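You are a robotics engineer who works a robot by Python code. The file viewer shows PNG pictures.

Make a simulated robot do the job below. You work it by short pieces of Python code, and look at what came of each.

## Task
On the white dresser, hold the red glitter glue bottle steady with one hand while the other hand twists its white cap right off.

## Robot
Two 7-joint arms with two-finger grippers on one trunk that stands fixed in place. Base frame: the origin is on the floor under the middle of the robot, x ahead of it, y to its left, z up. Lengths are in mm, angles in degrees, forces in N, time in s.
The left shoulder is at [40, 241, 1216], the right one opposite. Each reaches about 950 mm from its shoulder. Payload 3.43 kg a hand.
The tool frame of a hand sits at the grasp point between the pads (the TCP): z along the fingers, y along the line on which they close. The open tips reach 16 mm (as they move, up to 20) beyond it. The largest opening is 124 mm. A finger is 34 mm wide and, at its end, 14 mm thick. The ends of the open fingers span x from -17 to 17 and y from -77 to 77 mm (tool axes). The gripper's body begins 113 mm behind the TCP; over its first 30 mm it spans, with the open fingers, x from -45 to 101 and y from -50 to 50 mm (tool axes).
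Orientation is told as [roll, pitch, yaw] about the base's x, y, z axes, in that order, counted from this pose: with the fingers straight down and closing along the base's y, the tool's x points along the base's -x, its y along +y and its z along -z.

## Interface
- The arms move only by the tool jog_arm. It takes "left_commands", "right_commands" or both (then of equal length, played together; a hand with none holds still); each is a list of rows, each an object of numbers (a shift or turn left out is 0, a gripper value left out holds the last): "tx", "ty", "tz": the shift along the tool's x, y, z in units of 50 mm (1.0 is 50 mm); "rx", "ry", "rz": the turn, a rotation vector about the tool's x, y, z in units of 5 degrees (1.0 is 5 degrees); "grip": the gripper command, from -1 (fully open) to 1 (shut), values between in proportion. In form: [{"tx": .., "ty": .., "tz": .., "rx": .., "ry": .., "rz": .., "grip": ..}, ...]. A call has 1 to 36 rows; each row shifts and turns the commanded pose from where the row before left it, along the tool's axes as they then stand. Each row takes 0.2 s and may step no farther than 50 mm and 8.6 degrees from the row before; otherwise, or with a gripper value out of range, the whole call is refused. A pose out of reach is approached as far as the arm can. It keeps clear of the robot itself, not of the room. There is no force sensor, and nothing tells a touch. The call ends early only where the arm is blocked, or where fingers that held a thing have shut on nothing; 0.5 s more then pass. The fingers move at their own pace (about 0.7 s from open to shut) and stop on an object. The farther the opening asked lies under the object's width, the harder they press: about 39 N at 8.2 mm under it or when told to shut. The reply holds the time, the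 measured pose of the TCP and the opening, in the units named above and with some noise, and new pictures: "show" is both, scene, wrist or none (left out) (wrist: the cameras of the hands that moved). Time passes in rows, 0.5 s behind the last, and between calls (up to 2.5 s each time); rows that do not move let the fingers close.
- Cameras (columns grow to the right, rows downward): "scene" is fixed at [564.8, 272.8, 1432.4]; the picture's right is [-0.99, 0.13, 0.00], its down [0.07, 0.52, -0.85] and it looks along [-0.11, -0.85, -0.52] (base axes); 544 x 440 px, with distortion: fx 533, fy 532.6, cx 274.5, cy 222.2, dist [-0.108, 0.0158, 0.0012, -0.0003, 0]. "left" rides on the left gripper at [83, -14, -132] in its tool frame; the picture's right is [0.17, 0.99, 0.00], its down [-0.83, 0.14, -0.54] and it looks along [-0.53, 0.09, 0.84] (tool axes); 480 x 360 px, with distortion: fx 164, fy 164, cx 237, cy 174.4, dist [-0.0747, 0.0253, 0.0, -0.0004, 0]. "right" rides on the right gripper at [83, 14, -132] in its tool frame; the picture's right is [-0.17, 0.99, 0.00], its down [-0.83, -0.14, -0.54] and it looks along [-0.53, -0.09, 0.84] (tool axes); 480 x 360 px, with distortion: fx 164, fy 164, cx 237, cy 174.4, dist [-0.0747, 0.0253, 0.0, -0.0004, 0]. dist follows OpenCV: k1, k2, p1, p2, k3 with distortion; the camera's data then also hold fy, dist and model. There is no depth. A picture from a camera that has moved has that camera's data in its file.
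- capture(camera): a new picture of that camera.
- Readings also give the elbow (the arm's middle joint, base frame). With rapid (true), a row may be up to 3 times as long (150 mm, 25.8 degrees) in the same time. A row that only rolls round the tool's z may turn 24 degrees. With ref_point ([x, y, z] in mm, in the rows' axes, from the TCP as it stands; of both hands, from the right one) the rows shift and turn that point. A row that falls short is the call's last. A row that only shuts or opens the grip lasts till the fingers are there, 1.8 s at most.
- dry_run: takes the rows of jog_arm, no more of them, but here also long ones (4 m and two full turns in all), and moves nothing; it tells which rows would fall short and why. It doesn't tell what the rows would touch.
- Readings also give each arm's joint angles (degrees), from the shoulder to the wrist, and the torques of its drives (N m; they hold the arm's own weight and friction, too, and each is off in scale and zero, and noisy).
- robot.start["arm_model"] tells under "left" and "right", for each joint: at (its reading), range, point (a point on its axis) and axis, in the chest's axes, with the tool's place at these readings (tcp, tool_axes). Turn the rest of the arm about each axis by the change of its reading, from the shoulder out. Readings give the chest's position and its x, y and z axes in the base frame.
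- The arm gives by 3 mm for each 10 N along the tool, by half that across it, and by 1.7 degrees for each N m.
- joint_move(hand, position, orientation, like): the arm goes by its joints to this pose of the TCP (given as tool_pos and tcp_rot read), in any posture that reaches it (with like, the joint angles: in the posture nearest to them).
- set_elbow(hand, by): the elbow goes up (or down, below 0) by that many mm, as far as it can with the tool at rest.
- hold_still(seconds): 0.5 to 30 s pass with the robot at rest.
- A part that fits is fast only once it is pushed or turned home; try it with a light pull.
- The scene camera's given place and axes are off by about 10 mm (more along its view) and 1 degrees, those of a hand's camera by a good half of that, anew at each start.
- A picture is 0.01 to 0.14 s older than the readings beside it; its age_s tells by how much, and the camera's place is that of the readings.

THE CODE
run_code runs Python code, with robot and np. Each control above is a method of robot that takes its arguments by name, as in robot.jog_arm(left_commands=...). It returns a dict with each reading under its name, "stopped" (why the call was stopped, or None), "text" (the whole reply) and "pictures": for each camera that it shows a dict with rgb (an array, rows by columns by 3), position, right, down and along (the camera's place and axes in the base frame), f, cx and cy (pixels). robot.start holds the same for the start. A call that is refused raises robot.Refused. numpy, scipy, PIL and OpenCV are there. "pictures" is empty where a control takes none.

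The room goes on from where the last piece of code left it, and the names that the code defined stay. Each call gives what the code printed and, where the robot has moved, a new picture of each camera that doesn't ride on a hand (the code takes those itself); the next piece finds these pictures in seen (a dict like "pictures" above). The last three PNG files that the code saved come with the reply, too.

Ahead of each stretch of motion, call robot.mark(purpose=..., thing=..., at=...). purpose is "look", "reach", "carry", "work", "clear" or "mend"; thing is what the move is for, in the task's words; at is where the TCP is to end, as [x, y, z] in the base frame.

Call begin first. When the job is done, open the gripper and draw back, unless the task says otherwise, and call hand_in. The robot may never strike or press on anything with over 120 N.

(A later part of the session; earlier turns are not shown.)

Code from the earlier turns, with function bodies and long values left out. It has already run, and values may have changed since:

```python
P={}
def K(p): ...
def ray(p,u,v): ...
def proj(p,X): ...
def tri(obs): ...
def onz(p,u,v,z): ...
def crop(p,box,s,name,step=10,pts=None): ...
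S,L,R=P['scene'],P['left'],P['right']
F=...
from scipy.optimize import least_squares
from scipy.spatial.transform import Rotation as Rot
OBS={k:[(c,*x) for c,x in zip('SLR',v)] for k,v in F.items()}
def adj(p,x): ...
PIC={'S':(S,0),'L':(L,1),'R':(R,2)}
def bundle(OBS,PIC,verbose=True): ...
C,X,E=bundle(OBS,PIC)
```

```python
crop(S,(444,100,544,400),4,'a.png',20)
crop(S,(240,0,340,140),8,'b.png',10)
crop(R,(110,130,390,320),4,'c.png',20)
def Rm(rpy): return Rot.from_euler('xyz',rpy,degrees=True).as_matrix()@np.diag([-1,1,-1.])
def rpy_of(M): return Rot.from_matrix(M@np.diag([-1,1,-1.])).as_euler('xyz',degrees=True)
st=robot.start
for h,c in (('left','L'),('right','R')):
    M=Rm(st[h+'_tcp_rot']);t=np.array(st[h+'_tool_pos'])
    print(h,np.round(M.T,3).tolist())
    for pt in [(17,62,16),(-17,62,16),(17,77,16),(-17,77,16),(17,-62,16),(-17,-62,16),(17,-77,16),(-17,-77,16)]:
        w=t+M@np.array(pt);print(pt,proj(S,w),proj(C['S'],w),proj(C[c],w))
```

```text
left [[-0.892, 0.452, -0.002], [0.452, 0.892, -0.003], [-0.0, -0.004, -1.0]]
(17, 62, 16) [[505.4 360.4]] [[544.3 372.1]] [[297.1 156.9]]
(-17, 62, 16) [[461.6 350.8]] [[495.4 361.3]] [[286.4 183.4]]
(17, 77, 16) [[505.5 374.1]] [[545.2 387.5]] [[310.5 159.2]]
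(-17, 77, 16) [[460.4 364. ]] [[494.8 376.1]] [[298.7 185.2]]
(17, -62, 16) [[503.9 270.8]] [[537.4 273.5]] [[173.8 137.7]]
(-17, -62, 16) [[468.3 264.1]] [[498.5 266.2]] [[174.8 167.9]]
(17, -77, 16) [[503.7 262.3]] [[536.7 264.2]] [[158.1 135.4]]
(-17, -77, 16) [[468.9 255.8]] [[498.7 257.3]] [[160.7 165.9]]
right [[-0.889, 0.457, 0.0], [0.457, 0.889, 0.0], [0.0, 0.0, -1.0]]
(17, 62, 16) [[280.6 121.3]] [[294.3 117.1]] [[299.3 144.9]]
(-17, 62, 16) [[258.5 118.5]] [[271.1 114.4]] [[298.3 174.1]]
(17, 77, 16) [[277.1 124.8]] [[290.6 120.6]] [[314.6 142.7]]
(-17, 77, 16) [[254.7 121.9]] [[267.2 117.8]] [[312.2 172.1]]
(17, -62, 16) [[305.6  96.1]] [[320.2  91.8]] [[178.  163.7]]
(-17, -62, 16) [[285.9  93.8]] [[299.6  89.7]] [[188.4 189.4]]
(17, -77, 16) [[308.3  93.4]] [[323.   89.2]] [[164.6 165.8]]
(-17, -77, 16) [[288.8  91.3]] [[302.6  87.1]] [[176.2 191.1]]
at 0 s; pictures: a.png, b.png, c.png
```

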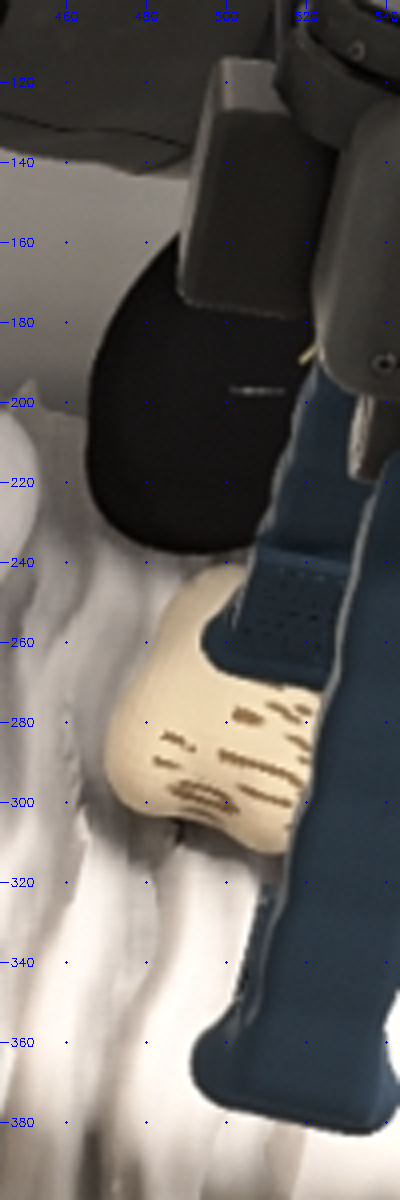

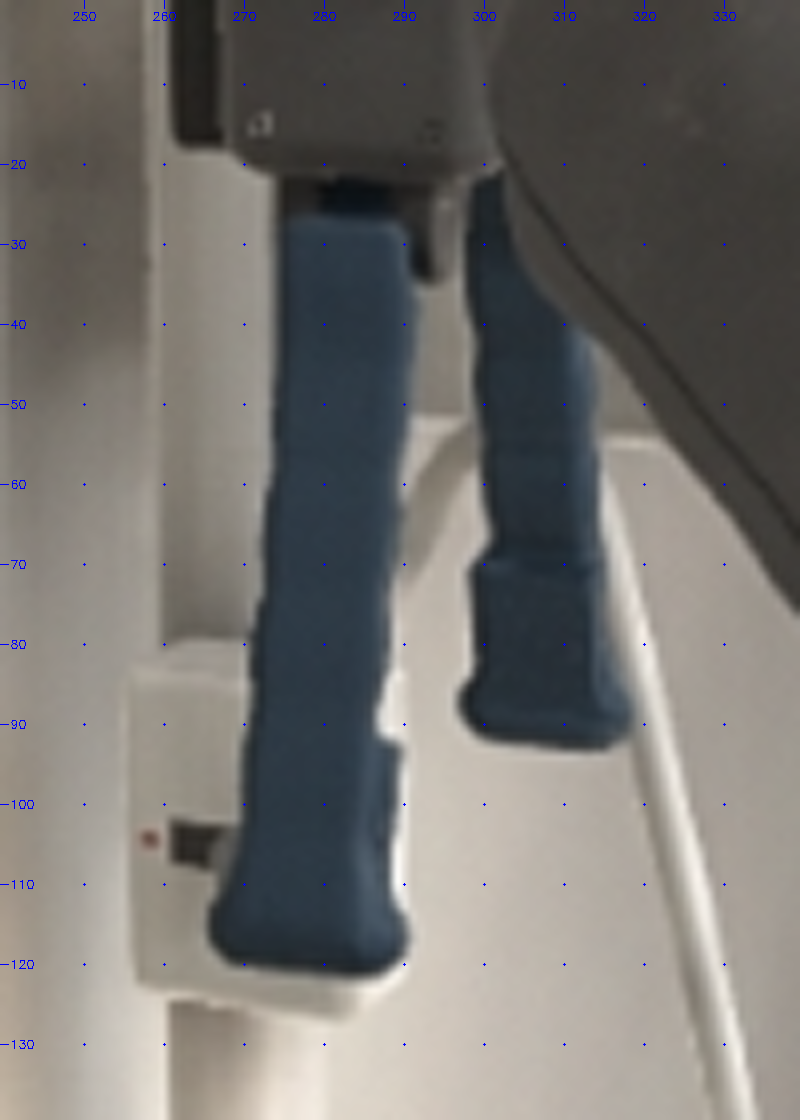

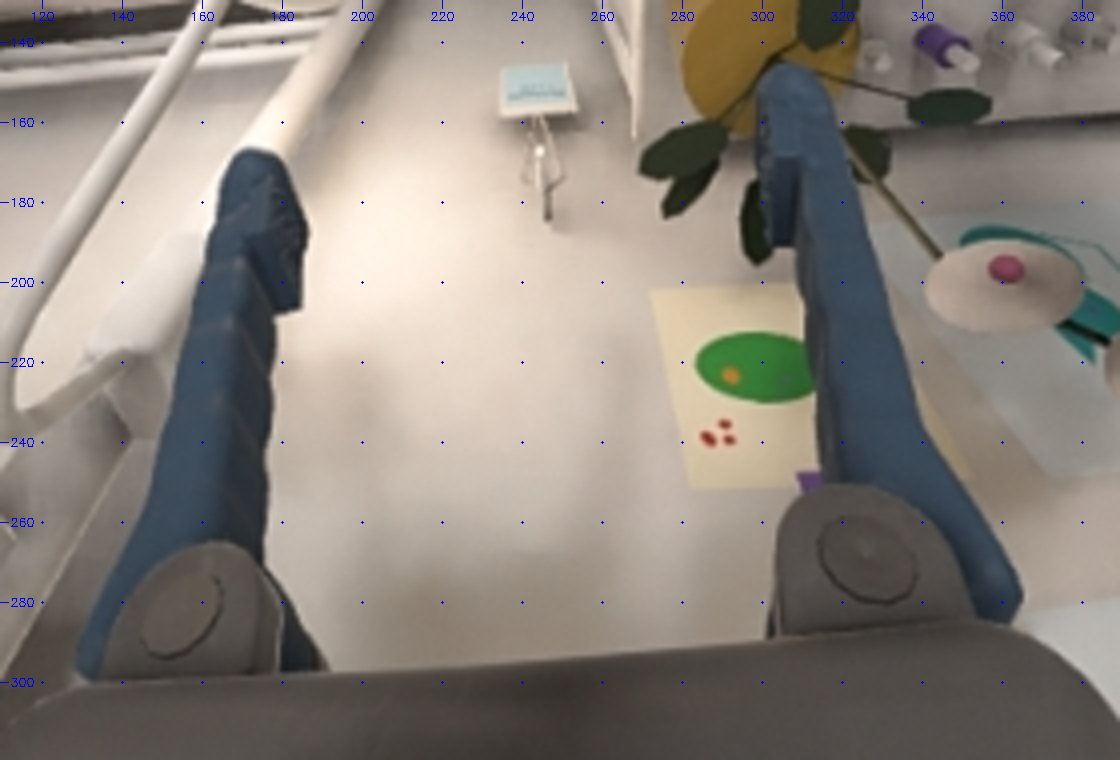

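```python
Sx,Lx,Rx=C['S'],C['L'],C['R']
ZT=833
e=[onz(Lx,*q,ZT) for q in [(143,105.5),(180,114.5),(220,124.5),(260,134.5),(300,145),(406,172)]]
print(np.array(e)); d=e[4]-e[0]; ang=np.degrees(np.arctan2(d[1],d[0]));print(ang)
V=d/np.linalg.norm(d);U=np.array([V[1],-V[0],0]);RED=X['red'].copy()
def uv(p): q=np.array(p)-RED; return np.array([q@U,q@V,p[2]])
for k in X: print(k,uv(X[k]))
print('edge',uv(e[2]))
for n,q in [('reddisc',(315,174)),('whitepot',(268,226))]: print(n,onz(Lx,*q,ZT),uv(onz(Lx,*q,ZT)))
for n,o in [('leaf',[(Sx,236,250),(Rx,317,130)]),('leaftip',[(Sx,252,251),(Rx,321,118)]),('leaf2',[(Sx,170,263),(Rx,347,156)]),('lamp',[(Sx,336,166),(Rx,169,121)]),('clamp',[(Sx,272,103),(Rx,143,215)])]:
    w,r=tri(o);print(n,w,uv(w),r)
for q in [(400,18),(470,34),(535,40)]:
    o,d=ray(Sx,*q)
    for vv in (-300,-340):
        t=(vv-(o-RED)@V)/(d@V);print(q,vv,o+t*d)
o,d=ray(Sx,157.5,138);t=(17-(o-RED)@U)/(d@U);print('fl4',o+t*d,uv(o+t*d))
o,d=ray(Sx,139,127);t=(30-(o-RED)@U)/(d@U);print('stem end',o+t*d,uv(o+t*d))
AM=st['arm_model'];CH=np.array(st['chest position'])
def fk(h,q):
    m=AM[h];Rr=np.eye(3);t=np.zeros(3);pts=[];ax=[]
    for i in range(7):
        p=np.array(m['point'][i]);a=np.array(m['axis'][i]);a/=np.linalg.norm(a)
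        pts.append(Rr@p+t+CH);ax.append(Rr@a)
        Ri=Rot.from_rotvec(a*np.radians(q[i]-m['at'][i])).as_matrix()
        t=Rr@(p-Ri@p)+t;Rr=Rr@Ri
    return Rr@np.array(m['tcp'])+t+CH,Rr@np.array(m['tool_axes']).T,np.array(pts),np.array(ax)
for h in ('left','right'):
    t,M,pts,ax=fk(h,st[h+'_joint angles']);print(h,t,rpy_of(M));print(np.array([uv(p) for p in pts]))
r=robot.dry_run(right_commands=[{'ty':4.0}]);print(r)
```

```text
[[ 255.8 -284.3  833. ]
 [ 307.4 -201.9  833. ]
 [ 365.1 -109.7  833. ]
 [ 424.9  -12.1  833. ]
 [ 490.1   93.8  833. ]
 [ 694.5  437.4  833. ]]
58.22042284805706
red [  0.    0.  902.2]
white [-70.6   0.8 896.7]
yel [-70.5  58.1 874.6]
green [-70.7 115.4 873.3]
white2 [ -0.7 115.7 890.4]
purple [ 68.6  58.2 890.2]
fl1 [  18.6 -103.  1154.8]
fl2 [  18.   -73.1 1195.3]
fl3 [  18.4  -34.3 1209.5]
fisheye [ 164.2 -151.9 1065.6]
tealbrick [-212.1  -31.3  903.6]
boxc [-208.8   17.5  902.7]
roofA [-172.3  -75.5  876.5]
roofB [-110.5  -69.9  876.2]
corner [-321.  -168.7  830. ]
redbase [  0.4   2.2 835.5]
yelbase [-70.8  60.  835.7]
purbase [ 70.3  60.1 836. ]
redsh [ -0.4   0.7 877.1]
clear [ 68.9   0.9 878.5]
white3 [ 70.  114.3 896.6]
purple2 [ -0.7 171.4 896.5]
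clear2 [ 71.7 171.1 871.9]
yel2 [-71.5 172.6 896.9]
tape [ 161.2   74.7 1137.3]
potc [  34.  -100.6  938.6]
edge [-321.6   42.9  833. ]
reddisc [608. 132. 833.] [-242.4  376.3  833. ]
whitepot [812.5 -66.5 833. ] [ 35.9 315.3 833. ]
leaf [ 553.1 -389.1  987.5] [-14.6 -95.6 987.5] [array([0.5, 0.2]), array([0.1, 0.3])]
leaftip [ 531.6 -374.7  993.9] [-40.5 -94.6 993.9] [array([0.1, 0. ]), array([0. , 0.1])]
leaf2 [ 643.9 -358.5  994.1] [ 46.4 -21.7 994.1] [array([0.5, 0.3]), array([0.1, 0.3])]
lamp [ 363.9 -604.2 1008.8] [ -62.2 -378.1 1008.8] [array([0.5, 0.1]), array([0.3, 0.5])]
clamp [ 460.3 -761.9 1077.2] [ 102.8 -461.3 1077.2] [array([0.8, 0.6]), array([0.2, 1. ])]
(400, 18) -300 [ 313.7 -481.3 1283.4]
(400, 18) -340 [ 300.4 -520.1 1276.7]
(470, 34) -300 [ 233.3 -431.4 1271. ]
(470, 34) -340 [ 215.7 -467.6 1263.6]
(535, 40) -300 [ 164.5 -388.8 1272.1]
(535, 40) -340 [ 143.2 -422.7 1264.8]
fl4 [ 634.2 -318.3 1190.7] [  17.     7.3 1190.7]
stem end [ 652.1 -314.2 1206.3] [  30.    20.2 1206.3]
left [ 336.3  -54.6 1145.3] [ -0.2  -0.1 -26.9]
[[-744.4  108.5 1215.4]
 [-782.8  170.4 1215.4]
 [-709.9  239.2 1260.4]
 [-520.3  375.7 1370.6]
 [-456.2  286.5 1386.3]
 [-375.6   75.1 1390.3]
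 [-375.5   74.9 1335.3]]
right [ 449.5 -510.6 1175.3] [  0.   -0.1 -27.1]
[[-567.1 -177.8 1215.4]
 [-528.7 -239.7 1215.4]
 [-447.  -168.1 1231.8]
 [-238.8  -23.9 1282.7]
 [-158.7  -84.1 1330.2]
 [ -39.  -253.7 1420.3]
 [ -38.9 -253.6 1365.3]]
{'stopped': None, 'text': 'every row is in reach', 'every row is in reach': '', 'pictures': {}}
at 0 s; pictures: scene
```

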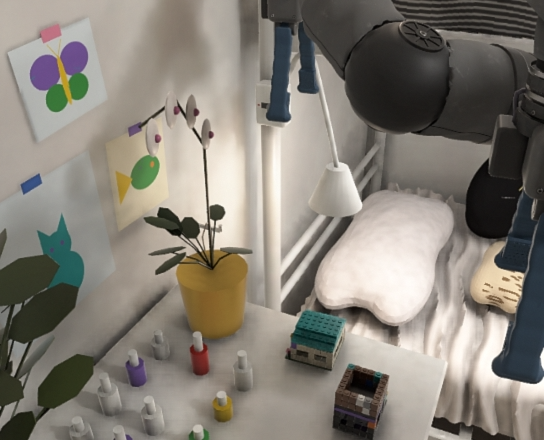

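```python
def az(a): return np.array([np.cos(np.radians(a)),np.sin(np.radians(a)),0])
Z=np.array([0,0,1.])
def Mdown(a,tilt=0):
    # tool x toward azimuth a, wrist leaning toward a by tilt
    t=np.radians(tilt);z=-az(a)*np.sin(t)-Z*np.cos(t);x=az(a)*np.cos(t)-Z*np.sin(t)
    return np.c_[x,np.cross(z,x),z]
def Mside(a,th):
    t=np.radians(th);z=az(a)*np.cos(t)-Z*np.sin(t);x=az(a)*np.sin(t)+Z*np.cos(t)
    return np.c_[x,np.cross(z,x),z]
def W(u,v,z): p=RED+u*U+v*V;p[2]=z;return p
def ik(h,q,t,M,n=30):
    q=np.array(q,float);rg=np.array(AM[h]['range'])
    for _ in range(n):
        t0,M0,pts,ax=fk(h,q)
        e=np.r_[(t-t0)/300,Rot.from_matrix(M@M0.T).as_rotvec()]
        if np.linalg.norm(e)<1e-4:break
        J=np.r_[np.cross(ax,t0-pts).T/300,ax.T]
        q=q+np.degrees(J.T@np.linalg.solve(J@J.T+1e-4*np.eye(6),e))
    return q
def sim(h,q,poses,every=3):
    for i,(t,M) in enumerate(poses):
        q=ik(h,q,t,M)
        if every and (i%every==every-1 or i==len(poses)-1):
            pts=fk(h,q)[2];print(i,q,'el',pts[3],'wr',pts[5])
    return q
def line(t0,M0,t1,M1,n,ease=False):
    rv=Rot.from_matrix(M1@M0.T).as_rotvec();out=[]
    for i in range(1,n+1):
        s=i/n
        if ease:s=.5*s+.5*(.5-.5*np.cos(np.pi*s))
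        out.append((t0+(t1-t0)*s,Rot.from_rotvec(rv*s).as_matrix()@M0))
    return out
tl,Ml=np.array(st['left_tool_pos']),Rm(st['left_tcp_rot']);tr,Mr=np.array(st['right_tool_pos']),Rm(st['right_tcp_rot'])
Mp=Mdown(132,18);G=W(0,0,895);pre=G-Mp[:,2]*75
B=W(-245,140,ZT);print(B)
print('right');q=sim('right',st['right_joint angles'],line(tr,Mr,pre,Mp,12)+line(pre,Mp,G,Mp,3))
q=sim('right',q,line(G,Mp,B+62*Z,Mp,9))
q=sim('right',q,line(B+62*Z,Mp,B+62*Z,Mdown(132),3))
print('left')
Mh=Mside(-52,12);Lw=B+25*Z-Mh[:,2]*70
for a1 in (308,-52):
    ps=[(tl+(Lw-tl)*s,Mside(153+(a1-153)*s,90-78*s)) for s in np.linspace(0,1,25)[1:]]
    ql=sim('left',st['left_joint angles'],ps);print()
ql=sim('left',st['left_joint angles'],line(tl,Ml,Lw,Mh,24));print(np.degrees(Rot.from_matrix(Mh@Ml.T).magnitude()))
```

```text
[481.4 -67.5 833. ]
right
2 [ 86.2 -16.7  60.3  99.   26.5 154.9  66.3] el [ 399.1 -161.6 1207.1] wr [ 472.5 -445.3 1367.9]
5 [ 71.7 -21.4  49.3 102.5  34.6 161.9  76.8] el [ 378.5 -129.  1124.8] wr [ 496.8 -378.5 1313.2]
8 [ 56.1 -20.8  33.2 102.   41.9 171.8  90.1] el [ 343.9 -126.8 1042.5] wr [ 522.4 -310.7 1257. ]
11 [ 44.  -13.2  13.4  97.2  46.3 187.  104. ] el [ 311.  -164.4  978.8] wr [ 549.7 -242.1 1199.4]
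14 [ 37.3   0.9   1.9  91.6  51.5 204.9 104.1] el [ 287.1 -247.9  943.1] wr [ 565.2 -259.3 1128. ]
2 [ 31.5 -12.2   1.  101.3  46.4 195.  110.6] el [ 254.1 -163.7  926.5] wr [ 520.4 -176.7 1128. ]
5 [ 25.1 -22.7  -5.4 106.8  39.6 191.1 116.1] el [211.2 -96.9 923.6] wr [ 475.5  -94.  1128. ]
8 [ 18.  -30.4 -15.4 108.2  32.9 190.3 122.8] el [165.3 -48.3 928.3] wr [ 430.7  -11.3 1128. ]
2 [ 27.5 -43.5   9.6 104.1  35.9 182.4 116.3] el [191.9   7.5 990.8] wr [ 481.4  -67.6 1140. ]
left
2 [ 108.7   10.6  -87.1  104.3  -97.6  112.4 -129.6] el [ 386.2  278.4 1334. ] wr [ 389.6  -55.3 1353. ]
5 [ 100.2   14.3  -86.8  101.3  -95.4  110.  -115.5] el [ 396.7  302.1 1281.5] wr [ 441.5  -28.  1308.4]
8 [ 90.1  21.  -83.5 101.7 -93.6 102.7 -99.8] el [ 393.3  343.8 1219.6] wr [ 476.9   22.4 1257. ]
11 [ 78.5  29.4 -78.3 105.7 -92.8  90.4 -83.2] el [ 368.9  394.7 1155.1] wr [ 485.5   84.7 1199.5]
14 [ 65.3  38.1 -72.5 112.3 -94.3  73.  -66.5] el [ 322.7  444.1 1095.8] wr [ 463.8  143.9 1136.5]
17 [  50.5   45.2  -68.   119.4 -101.3   51.1  -48.2] el [ 262.6  481.1 1047.1] wr [ 416.2  185.  1068.8]
20 [  32.4   47.3  -62.9  124.  -126.6   30.1  -20. ] el [196.4 491.9 996.1] wr [353.7 197.  997.5]
23 [   3.3   35.   -44.4  122.7 -162.2   23.2   -2.6] el [ 80.5 433.7 904.6] wr [291.8 175.4 923.5]

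2 [ 114.2    6.4  -91.8  102.9  -97.1  113.6 -174.8] el [ 375.6  251.3 1365.5] wr [ 373.6  -82.7 1353. ]
5 [ 116.6   -1.3 -100.8   97.9  -98.5  116.9 -204.4] el [ 369.5  203.  1374.2] wr [ 378.  -124.6 1308.4]
8 [ 119.6   -9.2 -108.3   98.8 -103.8  115.7 -224.9] el [ 355.3  153.9 1383.1] wr [ 345.6 -155.6 1257.1]
11 [ 122.   -15.2 -113.9  107.  -113.3  109.3 -233.4] el [ 340.2  118.1 1388.2] wr [ 289.2 -153.1 1199.6]
14 [ 124.1  -20.1 -121.1  119.8 -129.7  100.8 -230.7] el [ 326.4   90.7 1389.9] wr [ 233.2 -106.5 1136.6]
17 [ 125.4  -28.1 -135.8  132.  -158.3   96.6 -217.9] el [ 308.2   50.  1378.6] wr [ 204.4  -21.1 1068.9]
20 [ 118.7  -45.5 -165.4  135.2 -199.2  110.1 -201.5] el [ 275.1  -25.  1309.6] wr [222.4  82.4 997.5]
23 [  84.8  -55.2 -215.3  122.7 -243.5  149.5 -210.9] el [ 260.8  -48.8 1169.6] wr [291.7 175.3 923.5]

2 [ 103.1   18.3  -80.9  113.3 -100.   102.7 -126.3] el [ 387.1  327.6 1301.3] wr [ 376.8   -2.9 1350.4]
5 [  91.1   26.5  -77.1  117.3 -101.1   92.9 -111.8] el [ 381.2  378.1 1229.2] wr [ 403.4   51.9 1298.7]
8 [  78.4   34.4  -73.   121.2 -103.    81.1  -97.9] el [ 354.5  424.1 1160.3] wr [ 413.6  104.4 1237.7]
11 [  64.8   41.2  -68.9  124.5 -105.9   67.3  -84.1] el [ 311.7  460.8 1099.9] wr [ 407.8  148.7 1170.8]
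14 [  50.3   45.8  -64.8  126.6 -110.7   52.1  -68.9] el [ 260.7  484.7 1049.9] wr [ 388.3  180.1 1101.9]
17 [  35.1   47.2  -60.1  127.  -120.6   37.5  -50.2] el [ 207.4  491.9 1004.4] wr [ 358.9  195.6 1035.2]
20 [  16.7   42.6  -50.5  125.7 -137.6   29.3  -30.1] el [141.5 471.9 947.4] wr [324.8 193.7 974.7]
23 [  -1.2   30.6  -38.2  122.7 -152.    26.8  -18.4] el [ 57.7 411.6 890. ] wr [291.8 175.4 923.5]
160.44546289900526
at 0 s; pictures: none, as the robot has not moved
```

```python
def rows_from(t0,M0,poses,grips=None):
    out=[];t,M=np.array(t0,float),M0
    for i,(t1,M1) in enumerate(poses):
        d=M.T@(t1-t)/50;rv=np.degrees(Rot.from_matrix(M.T@M1).as_rotvec())/5
        r=dict(zip(['tx','ty','tz','rx','ry','rz'],[float(round(x,5)) for x in np.r_[d,rv]]))
        if grips is not None:
            g=grips if np.isscalar(grips) else grips[i]
            if g is not None:r['grip']=float(g)
        out.append(r);t,M=t1,M1
    return out
def sols(h,t,M,n=150):
    rg=np.array(AM[h]['range']);rs=np.random.RandomState(0);out=[]
    for _ in range(n):
        q=ik(h,rg[:,0]+rs.rand(7)*(rg[:,1]-rg[:,0]),t,M,40);q=(q+180)%360-180
        t0,M0,pts,_=fk(h,q)
        if np.linalg.norm(t0-t)<1 and np.all(q>rg[:,0]) and np.all(q<rg[:,1]): out.append(np.r_[q,pts[3]])
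    out=np.array(out);return out[np.lexsort((out[:,2],np.sign(out[:,5])))]
Mp=Mdown(138,24)
print(sols('right',G,Mp)[::2]);print(sols('right',B+62*Z,Mdown(138))[::2])
pre=G-Mp[:,2]*75
ps=[(pre,Mp),(G,Mp),(pre,Mp),(B+130*Z,Mp),(B+62*Z,Mp),(B+62*Z,Mdown(138))]+[(B+62*Z,Mdown(a)) for a in (100,60,30,0)]
print(robot.dry_run(right_commands=rows_from(tr,Mr,ps),left_commands=rows_from(tl,Ml,[(Lw,Mh)]*len(ps)))['text'])
```

```text
[[ 115.9   30.3 -146.9   96.9   98.4  -59.7  124.6  343.9 -410.9 1333.9]
 [  98.4   43.2 -117.5   97.    92.8  -84.4  127.   325.4 -471.2 1243. ]
 [  72.4   46.2  -80.5   97.    88.2 -108.2  127.2  304.7 -483.8 1136.7]
 [  47.3   35.8  -42.6   96.9   81.3 -133.   124.3  283.5 -437.8 1022.5]
 [  39.5   26.1  -27.    96.9   74.7 -143.5  119.7  275.  -389.   974.4]
 [  36.4   19.3  -18.6   96.9   68.4 -147.5  114.5  271.3 -352.5  952.2]
 [  37.9  -20.6   23.    96.9    1.5 -123.5   54.1  276.3 -123.6  959.2]
 [  86.1   46.1  -99.9   96.9 -147.7   96.2 -111.   315.3 -483.6 1191.5]
 [  33.7    6.4   -5.    96.9  111.3  147.4  159.5  268.1 -279.   929.5]
 [  33.6   -2.5    3.7   96.9  104.1  142.1  153.6  268.6 -227.   927.7]
 [  35.7  -14.5   16.    96.9   97.8  130.6  149.4  272.7 -157.4  943.1]]
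[[ 118.2   10.5 -139.5  104.1  129.   -52.3  126.   372.1 -287.9 1366.3]
 [  85.3   27.5  -96.1  104.1  114.6  -99.8  149.9  378.1 -382.3 1184.1]
 [ 116.5   12.4 -136.9  104.1  -82.5   55.4  -81.   374.7 -298.8 1356.4]
 [ 105.6   21.  -122.   104.1 -101.    72.5  -81.5  383.2 -347.4 1294.1]
 [  88.    27.2  -99.5  104.1 -123.5   96.3  -89.7  379.8 -380.6 1198.2]
 [  65.4   25.5  -71.4  104.1 -155.6  127.6 -110.7  356.5 -371.9 1081.4]]
right hand would fall short: row 1, 2, 3, 4, 5, 6, 7, 8, 9, 10 (row 1: the arm would meet the robot's body; short by 137.0 mm and 11.0 degrees; another posture of the arm reaches the last pose)
at 0 s; pictures: scene
```

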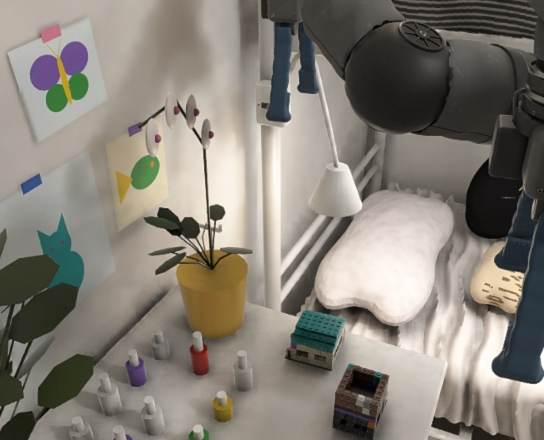

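```python
for tilt in (28,32,36):
    Mp=Mdown(140,tilt);G=W(0,0,904)+4*az(140);pre=G-Mp[:,2]*75
    print('tilt',tilt)
    q=sim('left',st['left_joint angles'],line(tl,Ml,pre,Mp,12)+line(pre,Mp,G,Mp,4),4)
    B=W(-250,115,ZT)
    q=sim('left',q,line(G,Mp,B+71*Z,Mp,8),8)
    q=sim('left',q,line(B+71*Z,Mp,B+65*Z,Mdown(140),4),4)
    ps=[(pre,Mp),(G,Mp),(pre,Mp),(B+130*Z,Mp),(B+71*Z,Mp),(B+65*Z,Mdown(140))]+[(B+65*Z,Mdown(a)) for a in (200,260,320,380,420,440,460,480)]
    print(robot.dry_run(left_commands=rows_from(tl,Ml,ps))['text'])
print('B',B)
Mh=Mside(0,12);Rw=B+25*Z-Mh[:,2]*70
for a1 in (360,0):
    ps=[(tr+(Rw-tr)*s,Mside(153+(a1-153)*s,90-78*s)) for s in np.linspace(0,1,25)[1:]]
    qr=sim('right',st['right_joint angles'],ps);print(robot.dry_run(right_commands=rows_from(tr,Mr,ps))['text'])
print(sols('right',B+25*Z,Mh)[::3])
```

```text
tilt 28
3 [ 108.8    2.2  -90.6   98.  -110.1   99.4 -145.7] el [ 387.9  224.6 1333.4] wr [ 386.6 -109.6 1328.9]
7 [ 101.2   -6.9  -95.3   81.4 -118.1   87.1 -150.9] el [ 393.8  166.7 1282.4] wr [ 440.3 -163.5 1260.7]
11 [  91.1  -18.9  -97.5   55.4 -122.2   72.4 -160.8] el [ 376.6   93.5 1217.7] wr [ 497.7 -216.5 1186.5]
15 [  81.9  -29.1  -98.3   32.1 -120.2   65.8 -171.6] el [ 341.5   36.3 1168.2] wr [ 524.7 -239.1 1120.3]
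7 [  92.    14.7 -107.9  114.5 -143.4   72.5 -129. ] el [ 402.1  306.1 1218.5] wr [ 375.8  -12.3 1120.3]
3 [  95.8    2.4 -108.4   89.6 -108.6   85.5 -159.6] el [ 406.5  227.6 1242.7] wr [ 463.9  -86.2 1143. ]
left hand would fall short: row 1, 2, 3, 4 (row 1: the arm would meet the other arm; short by 277.0 mm and 22.0 degrees; another posture of the arm reaches the last pose)
tilt 32
3 [ 108.6    2.8  -90.5   99.7 -111.1   98.6 -144.1] el [ 388.4  228.7 1332.6] wr [ 380.8 -105.4 1327. ]
7 [ 100.8   -5.4  -95.4   85.2 -121.    85.2 -147. ] el [ 396.1  176.6 1280.2] wr [ 429.5 -155.  1255.1]
11 [  90.4  -15.6  -98.    62.8 -127.4   69.2 -153.3] el [ 384.6  113.1 1213.8] wr [ 482.9 -204.  1175.4]
15 [  81.8  -24.7  -98.9   41.6 -125.2   62.1 -162.7] el [ 356.1   60.5 1165.2] wr [ 513.3 -229.6 1111.8]
7 [  90.8   16.1 -108.4  117.1 -150.1   72.2 -125.3] el [ 400.5  314.5 1210.5] wr [ 364.4   -2.8 1111.8]
3 [  96.     2.4 -108.7   89.6 -108.2   85.2 -159.5] el [ 406.4  227.2 1244. ] wr [ 463.9  -86.2 1143. ]
left hand would fall short: row 1, 2, 3, 4 (row 1: the arm would meet the other arm; short by 270.0 mm and 25.0 degrees; another posture of the arm reaches the last pose)
tilt 36
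3 [ 108.5    3.5  -90.4  101.4 -112.3   97.7 -142.4] el [ 388.8  232.7 1331.8] wr [ 375.2 -101.2 1324.9]
7 [ 100.4   -3.9  -95.6   88.8 -124.    83.5 -143.2] el [ 398.1  185.5 1277.9] wr [ 419.  -146.8 1248.7]
11 [  89.7  -13.   -98.7   68.9 -133.2   66.5 -146.1] el [ 390.2  129.5 1208.8] wr [ 468.7 -192.1 1162.9]
15 [  81.4  -21.6  -99.6   48.4 -130.5   58.8 -154.8] el [ 365.1   78.5 1161.3] wr [ 502.5 -220.5 1102.2]
7 [  89.6   17.2 -109.2  119.4 -157.1   72.1 -121.6] el [ 398.7  322.  1202.5] wr [ 353.6    6.4 1102.2]
3 [  96.5    2.2 -109.2   89.6 -107.5   84.5 -159.3] el [ 406.1  226.3 1246.6] wr [ 463.9  -86.2 1143. ]
left hand would fall short: row 1, 2, 3, 4 (row 1: the arm would meet the other arm; short by 261.0 mm and 26.0 degrees; another posture of the arm reaches the last pose)
B [463.9 -86.1 833. ]
2 [ 98.3 -18.3  74.4  94.4  15.8 140.6  44.8] el [ 392.5 -154.6 1275.3] wr [ 484.3 -458.6 1379.6]
5 [ 92.7 -30.5  75.1  99.2  18.2 129.7  33.7] el [ 370.5  -81.2 1239. ] wr [ 510.4 -370.4 1331.2]
8 [ 82.5 -45.9  70.4 106.4  25.6 114.9  27.3] el [ 315.     1.9 1189.9] wr [ 505.3 -259.  1276. ]
11 [ 67.8 -64.   62.9 115.2  36.2  92.7  28.1] el [ 217.5   76.  1158.3] wr [ 458.6 -148.5 1214.7]
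14 [ 49.9 -83.8  59.5 123.9  45.3  57.6  39. ] el [ 101.   120.4 1185. ] wr [ 376.3  -65.4 1147.9]
17 [ 43.2 -98.2  74.8 130.8  35.1  15.   71.2] el [  30.7  125.9 1237.5] wr [ 279.7  -28.2 1076.4]
20 [ 114.9 -115.6  152.7  133.8    8.8   -5.9  119.6] el [ -80.1   95.6 1129. ] wr [ 197.5  -39.9 1001.3]
23 [ 132.3 -150.1  165.   130.6   24.9  -12.6  128.8] el [-171.4  -51.3  982.1] wr [155.8 -86.1 923.5]
right hand would fall short: row 7, 8, 9, 10, 11, 12, 13, 14, 15, 16, 17, 18, 19, 20, 21, 22, 23, 24 (row 7: the arm would meet the robot's body; short by 5.0 mm and 2.0 degrees; another posture of the arm reaches the last pose)
2 [ 96.9 -14.   72.3  93.9   6.2 158.2  72.4] el [ 399.  -181.  1268.4] wr [ 471.6 -487.7 1379.6]
5 [ 97.6 -17.6  80.9  98.3  -2.4 166.9  83.9] el [ 394.8 -159.6 1267.9] wr [ 470.3 -478.9 1331.2]
8 [ 98.6 -20.7  89.9 107.2  -5.  175.2  92.3] el [ 389.9 -140.5 1268.1] wr [ 441.  -470.7 1276. ]
11 [ 98.6 -24.4  99.  120.2  -1.2 183.4  96.5] el [ 383.3 -117.7 1262.6] wr [ 386.5 -448.4 1214.7]
14 [ 98.7 -29.  112.1 135.1   9.4 192.5  95.9] el [ 372.6  -88.7 1254.2] wr [ 316.4 -400.5 1147.9]
17 [100.3 -33.  136.6 147.   31.2 203.2  90.2] el [ 358.   -59.4 1250. ] wr [ 244.9 -321.6 1076.4]
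20 [100.3 -31.9 172.  146.9  68.4 208.7  81.6] el [ 354.1  -51.2 1240.9] wr [ 187.2 -213.8 1001.2]
23 [ 93.  -37.3 191.8 130.6 104.8 210.1  78.9] el [ 328.7  -13.6 1200.1] wr [155.8 -86.1 923.5]
right hand would fall short: row 18, 19, 20, 21, 22, 23, 24 (row 18: joint 3, 4 at its end (1 is at the shoulder); short by 21.0 mm and 7.0 degrees; another posture of the arm reaches the last pose)
[[  73.7   15.7 -137.8  123.    48.4 -153.    15.   377.6 -319.6 1092.4]
 [  24.6   33.4  -83.   123.   -17.4 -102.8  -61.3  177.8 -416.8  923.4]
 [  70.5   18.8 -134.   123.    98.6  149.3   64.4  366.7 -337.5 1076.9]
 [  -8.9   18.4  -45.5  123.   104.    64.8   46.5    6.7 -335.3  861.7]]
at 0 s; pictures: scene
```

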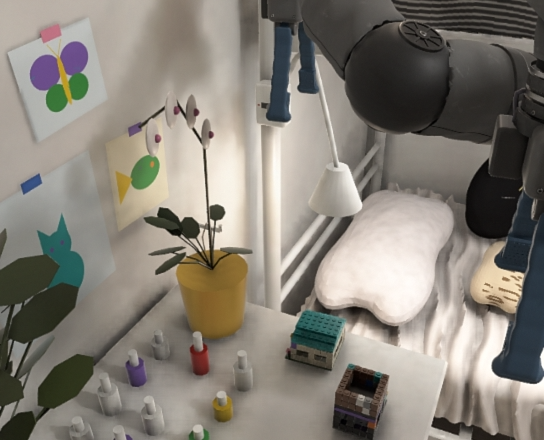

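```python
def ik_sw(h,q,t,M,j,val):
    def f(x):
        t0,M0,_,_=fk(h,x)
        return np.r_[(t-t0)/5,np.degrees(Rot.from_matrix(M@M0.T).as_rotvec()),(x[j]-val)*.05]
    return least_squares(f,q).x
q0=[81.4,-21.6,-99.6,48.4,-130.5,58.8,-154.8]
for a in (120,128,136):
    for tilt in (35,38,42):
        Mp=Mdown(a,tilt);G=W(0,0,904)+4*az(a)
        print(a,tilt,*[ik_sw('left',q0,G,Mp,2,v) for v in (-90,-105)])
Mh=Mside(0,12);Rw=B+25*Z-Mh[:,2]*60
for v in (-25,-35,-45,-55):
    q1=ik_sw('right',[-8.9,18.4,-45.5,123,104,64.8,46.5],Rw,Mh,2,v);print(q1,fk('right',q1)[2][3])
q1=ik_sw('right',[-8.9,18.4,-45.5,123,104,64.8,46.5],Rw,Mh,2,-42)
qs=np.array(st['right_joint angles'])
for s in np.linspace(0,1,11):
    t,M,pts,_=fk('right',qs+(q1-qs)*s)
    d=(Rw-tr)/np.linalg.norm(Rw-tr)
    print(round(s,1),'tcp',t,uv(t),'dev %.0f'%np.linalg.norm(np.cross(t-tr,d)),'z',M[:,2],'x',M[:,0],'el',pts[3],'wr',pts[5])
```

```text
120 35 [  77.6  -19.3  -90.    43.5 -119.    57.8 -191. ] [  84.4  -20.1 -105.    43.5 -100.1   49.3 -187.6]
120 38 [  76.6  -16.8  -90.    47.9 -121.    54.3 -187.1] [  84.1  -17.7 -105.    47.9 -102.8   45.  -182.6]
120 42 [  75.3  -13.9  -90.    52.7 -123.9   49.7 -182.2] [  83.4  -15.  -105.    52.7 -107.1   39.8 -176.1]
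128 35 [  77.2  -19.6  -90.    46.2 -128.3   59.8 -177.5] [  84.6  -20.6 -105.    46.2 -110.2   50.8 -172.2]
128 38 [  76.2  -17.3  -90.    50.6 -131.5   57.  -173.1] [  84.2  -18.3 -105.    50.6 -114.4   47.4 -166.4]
128 42 [  74.7  -14.7  -90.    55.3 -135.9   53.3 -167.6] [  83.4  -15.8 -105.    55.3 -120.8   43.3 -158.7]
136 35 [  76.8  -20.9  -90.    47.1 -136.5   63.1 -166.2] [  84.6  -21.9 -105.    47.1 -118.7   54.1 -159.6]
136 38 [  75.7  -18.7  -90.    51.4 -140.4   61.  -161.8] [  84.1  -19.8 -105.    51.4 -123.8   51.6 -153.6]
136 42 [  74.1  -16.3  -90.    56.2 -145.9   58.3 -156.3] [  83.3  -17.4 -105.    56.2 -131.2   48.8 -145.9]
[-37.5  -8.5 -25.  129.7 116.4  26.3  29.4] [-156.8 -173.8  912.3]
[-28.9   6.6 -35.  129.7 102.9  45.8  41.8] [-114.  -265.1  882.5]
[-19.7  17.3 -45.  129.7  97.6  62.2  45.6] [ -59.3 -328.5  872.5]
[-10.4  24.6 -55.  129.7  94.5  75.9  47.2] [  -4.  -370.2  874.1]
0.0 tcp [ 449.5 -510.6 1175.3] [ -38.7 -253.4 1175.3] dev 0 z [ 0.  0. -1.] x [-0.9  0.5 -0. ] el [ 400.3 -210.1 1282.7] wr [ 449.2 -510.7 1420.3]
0.1 tcp [ 413.1 -558.4 1158.7] [ -44.5 -313.2 1158.7] dev 57 z [-0.1 -0.2 -1. ] x [-0.9  0.4  0. ] el [ 407.3 -222.5 1210.8] wr [ 449.6 -499.1 1393.6]
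0.2 tcp [ 388.1 -592.9 1162.9] [ -47.6 -355.7 1162.9] dev 88 z [-0.3 -0.5 -0.8] x [-0.9  0.3  0.1] el [ 399.6 -234.  1138.2] wr [ 457.  -472.7 1365. ]
0.3 tcp [ 383.3 -609.7 1180.1] [ -42.8 -372.5 1180.1] dev 91 z [-0.3 -0.7 -0.6] x [-0.9  0.3  0.2] el [ 376.9 -244.6 1068. ] wr [ 469.  -433.8 1327.6]
0.4 tcp [ 402.9 -604.1 1197.9] [ -29.1 -357.5 1197.9] dev 65 z [-0.3 -0.9 -0.3] x [-0.9  0.2  0.4] el [ 340.  -254.6 1003.1] wr [ 479.5 -385.3 1277.2]
0.5 tcp [ 443.7 -572.6 1201.2] [ -11.  -309.2 1201.2] dev 19 z [-0.1 -1.  -0. ] x [-0.8  0.1  0.6] el [ 289.8 -264.1  946.5] wr [ 480.2 -330.6 1213. ]
0.6 tcp [ 493.4 -513.4 1177. ] [   0.1 -232.7 1177. ] dev 43 z [ 0.1 -1.   0.2] x [-0.6  0.   0.8] el [ 228.1 -273.4  901.1] wr [ 463.2 -273.3 1138.6]
0.7 tcp [ 532.7 -428.1 1120. ] [ -11.4 -139.5 1120. ] dev 91 z [ 0.4 -0.9  0.2] x [-0.4  0.   0.9] el [ 157.3 -282.6  869.4] wr [ 422.6 -217.1 1061.9]
0.8 tcp [ 539.9 -322.  1036.3] [ -61.2  -45.6 1036.3] dev 110 z [ 0.7 -0.6  0.2] x [-0.2  0.   1. ] el [  80.6 -292.   853.6] wr [ 356.6 -165.3  993.1]
0.9 tcp [ 498.6 -204.2  944.2] [-158.3   32.9  944.2] dev 82 z [ 0.9 -0.3  0. ] x [0. 0. 1.] el [   1.4 -301.7  854.9] wr [ 268.2 -120.9  943.3]
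1.0 tcp [405.2 -86.1 870.5] [-299.9   84.1  870.5] dev 0 z [ 1.   0.  -0.2] x [ 0.2 -0.   1. ] el [ -76.1 -312.   874. ] wr [165.6 -86.1 921.4]
at 0 s; pictures: none, as the robot has not moved
```

```python
def plane(p,a,b):
    o,d1=ray(p,*a);_,d2=ray(p,*b);n=np.cross(d1,d2);n/=np.linalg.norm(n);return n,n@o
n1,c1=plane(Rx,(186,0),(208,110));n2,c2=plane(Lx,(130,0),(138,145))
for u in (-400,0):
    w=np.linalg.solve(np.array([n1,n2,U]),[c1,c2,U@RED+u]);print('lower rail',uv(w))
n1,c1=plane(Rx,(208,120),(180,165));n2,c2=plane(Sx,(272,140),(272,300))
for z in (500,900):
    w=np.linalg.solve(np.array([n1,n2,Z]),[c1,c2,z]);print('post',uv(w))
n1,c1=plane(Rx,(0,140),(112,262));n2,c2=plane(Sx,(400,20),(500,38))
for u in (-200,0):
    w=np.linalg.solve(np.array([n1,n2,U]),[c1,c2,U@RED+u]);print('upper rail',uv(w))
def hand_pts(gap=124):
    g=gap/2+7;P_=[]
    for s in (1,-1):
        for z in (10,-15,-40,-65,-90):
            P_.append((0,s*(g+(42-g)*(10-z)/105),z,16))
    P_+=[(0,0,-150,55),(0,0,-200,50),(0,0,-245,55),(75,0,-138,42),(70,0,-170,38)]
    return np.array(P_,float)
def body(h,q,gap=124):
    t,M,pts,_=fk(h,q);H=hand_pts(gap)
    c=[np.c_[t+H[:,:3]@M.T,H[:,3]]]
    for s in np.linspace(0,1,5): c.append([[*(pts[3]+(pts[5]-pts[3])*s),70-15*s]])
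    c.append([[*(pts[1]+pts[3])/2,65]])
    return np.vstack(c),t,M
def boxd(Q,lo,hi):
    d=np.maximum(np.array(lo)-Q,Q-np.array(hi));return np.linalg.norm(np.maximum(d,0),axis=1)+np.minimum(d.max(1),0)
BOX={'dresser':((-322,-170,0),(160,720,834)),'lego':((-262,-50,830),(-205,22,906)),'house':((-178,-140,830),(-102,-66,892)),
'bottles':((-85,44,830),(85,187,900)),'white':((-85,-14,830),(-56,15,898)),'clear':((55,-14,830),(85,15,880)),
'pot':((-21,-156,830),(90,-46,940)),'leaf':((-45,-112,980),(30,-80,1000)),'leaves':((30,-200,940),(130,5,1030)),
'stem':((27,-106,940),(37,-97,1150)),'flowers':((10,-130,1128),(36,35,1238)),'lamp':((-115,-440,930),(110,-330,1160)),
'bunk':((-1800,-900,1230),(160,-400,1600)),'wall':((160,-900,0),(300,900,2000)),'plant':((-150,130,1000),(160,500,1400))}
def clear(Bd,skip=()):
    Q=np.c_[(Bd[:,:3]-RED)@U,(Bd[:,:3]-RED)@V,Bd[:,2]]
    return {k:(boxd(Q,*b)-Bd[:,3]).min() for k,b in BOX.items() if k not in skip}
LB=body('left',st['left_joint angles'])[0]
def clear_all(q):
    Bd,t,M=body('right',q);c=clear(Bd)
    c['left']=(np.linalg.norm(Bd[:,None,:3]-LB[None,:,:3],axis=2)-Bd[:,None,3]-LB[None,:,3]).min()
    c['trunk']=(np.linalg.norm(Bd[:-1,:2],axis=1)-Bd[:-1,3]-85).min()
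    return c,t,M
print({k:round(v) for k,v in clear_all(qs)[0].items()})
import time
for vB,a in ((115,0),(150,0),(150,-10),(190,0)):
    Bt=W(-255,vB,ZT);Mh=Mside(a,12);Rw=Bt+25*Z-Mh[:,2]*55
    q1=ik_sw('right',[-8.9,18.4,-45.5,123,104,64.8,46.5],Rw,Mh,2,-48);t0=time.time()
    print(Bt,a,q1,fk('right',q1)[2][[3,5]].ravel(),{k:round(v) for k,v in clear_all(q1)[0].items() if v<100},time.time()-t0)
```

```text
lower rail [-400.  -441.5  339.7]
lower rail [  -0.  -419.   387.8]
post [ 109.9 -452.2  500. ]
post [  99.  -443.7  900. ]
upper rail [-200.  -294.5 1279.3]
upper rail [  -0.  -262.7 1301.9]
{'dresser': 316, 'lego': 307, 'house': 267, 'bottles': 334, 'white': 301, 'clear': 331, 'pot': 212, 'leaf': 165, 'leaves': 138, 'stem': 91, 'flowers': 61, 'lamp': -7, 'bunk': 76, 'wall': 144, 'plant': 108, 'left': 44, 'trunk': 297}
[459.7 -83.5 833. ] 0 [-16.9  19.2 -48.  129.3  96.4  66.3  46.2] [ -42.8 -339.6  871.1  166.2  -83.5  920.3] {'dresser': 17, 'lego': -5, 'trunk': 43} 0.004003286361694336
[478.1 -53.7 833. ] 0 [-14.7  13.1 -48.  125.3  96.9  65.1  43.4] [ -31.7 -301.2  859.9  184.7  -53.7  920.3] {'dresser': 17, 'lego': 27, 'trunk': 31} 0.000736236572265625
[478.1 -53.7 833. ] -10 [-16.1   2.9 -48.  119.5  84.1  71.4  43.7] [ -41.7 -236.1  857.   189.1   -2.8  920.3] {'dresser': 17, 'lego': 32, 'trunk': -7} 0.0007262229919433594
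[499.2 -19.7 833. ] 0 [-12.2   6.6 -48.  120.1  96.8  63.9  41.4] [ -16.6 -259.9  852.7  205.7  -19.7  920.3] {'dresser': 17, 'lego': 65, 'trunk': 21} 0.0007801055908203125
at 0 s; pictures: none, as the robot has not moved
```

```python
from scipy.optimize import minimize
from scipy.interpolate import CubicSpline
BOX['lamp']=((-115,-440,930),(-10,-330,1015));BOX['lamparm']=((-70,-460,1000),(110,-365,1200))
B=W(-252,150,ZT);Mh=Mside(5,12);Rw=B+25*Z-Mh[:,2]*10
q1=ik_sw('right',[-8.9,18.4,-45.5,123,104,64.8,46.5],Rw,Mh,2,-40);print(B,q1,fk('right',q1)[2][[3,5]].ravel())
rg=np.array(AM['right']['range'])
need={'dresser':15,'lego':45,'house':60,'bottles':60,'white':60,'clear':60,'pot':70,'leaf':70,'leaves':70,'stem':80,'flowers':60,'lamp':80,'lamparm':45,'bunk':75,'wall':100,'plant':50,'left':40,'trunk':50}
def pathcost(Q):
    c=0;T=[]
    for q in Q:
        cl,t,M=clear_all(q);T.append(t)
        c+=sum(max(0,need[k]-v)**2 for k,v in cl.items())*.1
        c+=(np.maximum(0,rg[:,0]+8-q)**2).sum()+(np.maximum(0,q-rg[:,1]+8)**2).sum()
    return c+(np.diff(Q,axis=0)**2).sum()*len(Q)/200+(np.diff(T,axis=0)**2).sum()*len(Q)/1500
ss=np.linspace(0,1,17)
def P1(x): return np.r_[np.linspace(qs,x,9),np.linspace(x,q1,9)[1:]]
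best=[]
for off in ([0]*7,[0,0,0,25,0,30,0],[-10,0,0,20,-50,0,0],[-10,0,0,20,40,30,30]):
    s=minimize(lambda x:pathcost(P1(x)),(qs+q1)/2+off,method='L-BFGS-B',options={'maxiter':40,'eps':1e-3});best.append(s);print(s.fun,s.x)
s=min(best,key=lambda s:s.fun);qv=s.x
ps=[]
for q in P1(qv):
    cl,t,M=clear_all(q);ps.append((t,M));print(q,t,M[:,2],M[:,0],{k:round(v) for k,v in cl.items() if v<70})
print(robot.dry_run(right_commands=rows_from(tr,Mr,ps[1:]))['text'])
```

```text
[480.7 -55.3 833. ] [-12.4  11.7 -40.  121.9 111.5  52.6  40.6] [ -14.6 -295.6  856.   232.2  -77.   911. ]
1644.4073594711126 [ 15.2 -17.4 -17.4 117.8  32.  135.3  14.9]
1794.798914062122 [ 22.2 -17.   11.6 133.5   3.4 157.6  69.6]
1793.200463406536 [ 22.3 -17.2  11.9 133.4   4.7 157.7  68.7]
1762.0916916751053 [ 22.3 -16.  -17.1 114.8  25.3 147.8  33.5]
[ 98.7  -9.3  67.3  92.   18.1 149.9  58.8] [ 449.5 -510.6 1175.3] [ 0.  0. -1.] [-0.9  0.5 -0. ] {'flowers': 61, 'lamparm': 27, 'left': 44}
[ 88.3 -10.3  56.7  95.2  19.8 148.1  53.3] [ 432.2 -520.8 1164.3] [-0.1 -0.2 -1. ] [-0.9  0.4  0. ] {'bunk': 65, 'lamparm': 9, 'left': 52}
[ 77.8 -11.3  46.1  98.5  21.6 146.2  47.8] [ 422.9 -519.5 1158.3] [-0.2 -0.4 -0.9] [-0.9  0.3  0.1] {'flowers': 64, 'bunk': 64, 'lamparm': 10, 'left': 36}
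[ 67.4 -12.3  35.5 101.7  23.3 144.4  42.4] [ 421.6 -506.7 1152.2] [-0.3 -0.5 -0.8] [-1.   0.2  0.2] {'flowers': 42, 'lamparm': 29, 'left': 22}
[ 57.  -13.4  24.9 104.9  25.  142.6  36.9] [ 426. -483. 1142.] [-0.3 -0.7 -0.7] [-0.9  0.1  0.4] {'flowers': 43, 'lamparm': 64, 'left': 32}
[ 46.5 -14.4  14.3 108.2  26.8 140.8  31.4] [ 432.5 -449.4 1124.9] [-0.3 -0.8 -0.5] [-0.8 -0.1  0.5] {'lego': 43, 'flowers': 67, 'left': 35}
[ 36.1 -15.4   3.7 111.4  28.5 138.9  25.9] [ 436.8 -407.3 1100.2] [-0.2 -0.9 -0.4] [-0.7 -0.2  0.7] {'dresser': 58, 'lego': 56, 'flowers': 59, 'plant': 42, 'left': 29}
[ 25.6 -16.4  -6.9 114.6  30.2 137.1  20.4] [ 434.9 -358.3 1069. ] [-0.1 -0.9 -0.3] [-0.5 -0.3  0.8] {'dresser': 66, 'flowers': 68, 'plant': 50, 'left': 25}
[ 15.2 -17.4 -17.4 117.8  32.  135.3  14.9] [ 423.4 -304.4 1034.2] [ 0.1 -0.9 -0.3] [-0.3 -0.3  0.9] {'leaf': 67, 'left': 20, 'trunk': 46}
[ 11.8 -13.8 -20.3 118.4  41.9 124.9  18.1] [ 443.4 -304.4 1030.1] [ 0.2 -1.  -0.2] [-0.2 -0.3  0.9] {'leaf': 60, 'left': 26, 'trunk': 46}
[  8.3 -10.1 -23.1 118.9  51.9 114.6  21.4] [ 466.6 -295.1 1021.8] [ 0.4 -0.9 -0.1] [-0.1 -0.2  1. ] {'leaf': 69, 'left': 39, 'trunk': 49}
[  4.8  -6.5 -25.9 119.4  61.8 104.3  24.6] [ 489.7 -275.4 1007.7] [ 0.5 -0.8 -0.1] [-0.  -0.1  1. ] {'lego': 61, 'left': 52, 'trunk': 56}
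[  1.4  -2.8 -28.7 119.9  71.7  93.9  27.8] [ 508.8 -245.   986.8] [ 0.7 -0.7 -0.1] [ 0. -0.  1.] {'lego': 38, 'plant': 47, 'left': 59, 'trunk': 66}
[ -2.1   0.8 -31.5 120.4  81.7  83.6  31. ] [ 519.5 -205.3  959.4] [ 0.8 -0.6 -0.1] [0.1 0.  1. ] {'lego': 20, 'house': 65, 'bottles': 54, 'white': 65, 'plant': 33, 'left': 69}
[ -5.5   4.4 -34.4 120.9  91.6  73.3  34.2] [ 518.2 -158.4  927.2] [ 0.9 -0.4 -0.1] [0.1 0.  1. ] {'dresser': 54, 'lego': 16, 'bottles': 55, 'white': 51, 'plant': 65}
[ -9.    8.1 -37.2 121.4 101.6  62.9  37.4] [ 502.4 -107.4  892.9] [ 1.  -0.1 -0.2] [0.2 0.  1. ] {'dresser': 30, 'lego': 6, 'bottles': 68}
[-12.4  11.7 -40.  121.9 111.5  52.6  40.6] [470.9 -56.2 860.1] [ 1.   0.1 -0.2] [0.2 0.  1. ] {'dresser': 8, 'lego': 32, 'trunk': 68}
right hand would fall short: row 7, 8 (row 7: the arm would meet the robot's body; short by 57.0 mm and 16.0 degrees; another posture of the arm reaches the last pose)
at 0 s; pictures: scene
```

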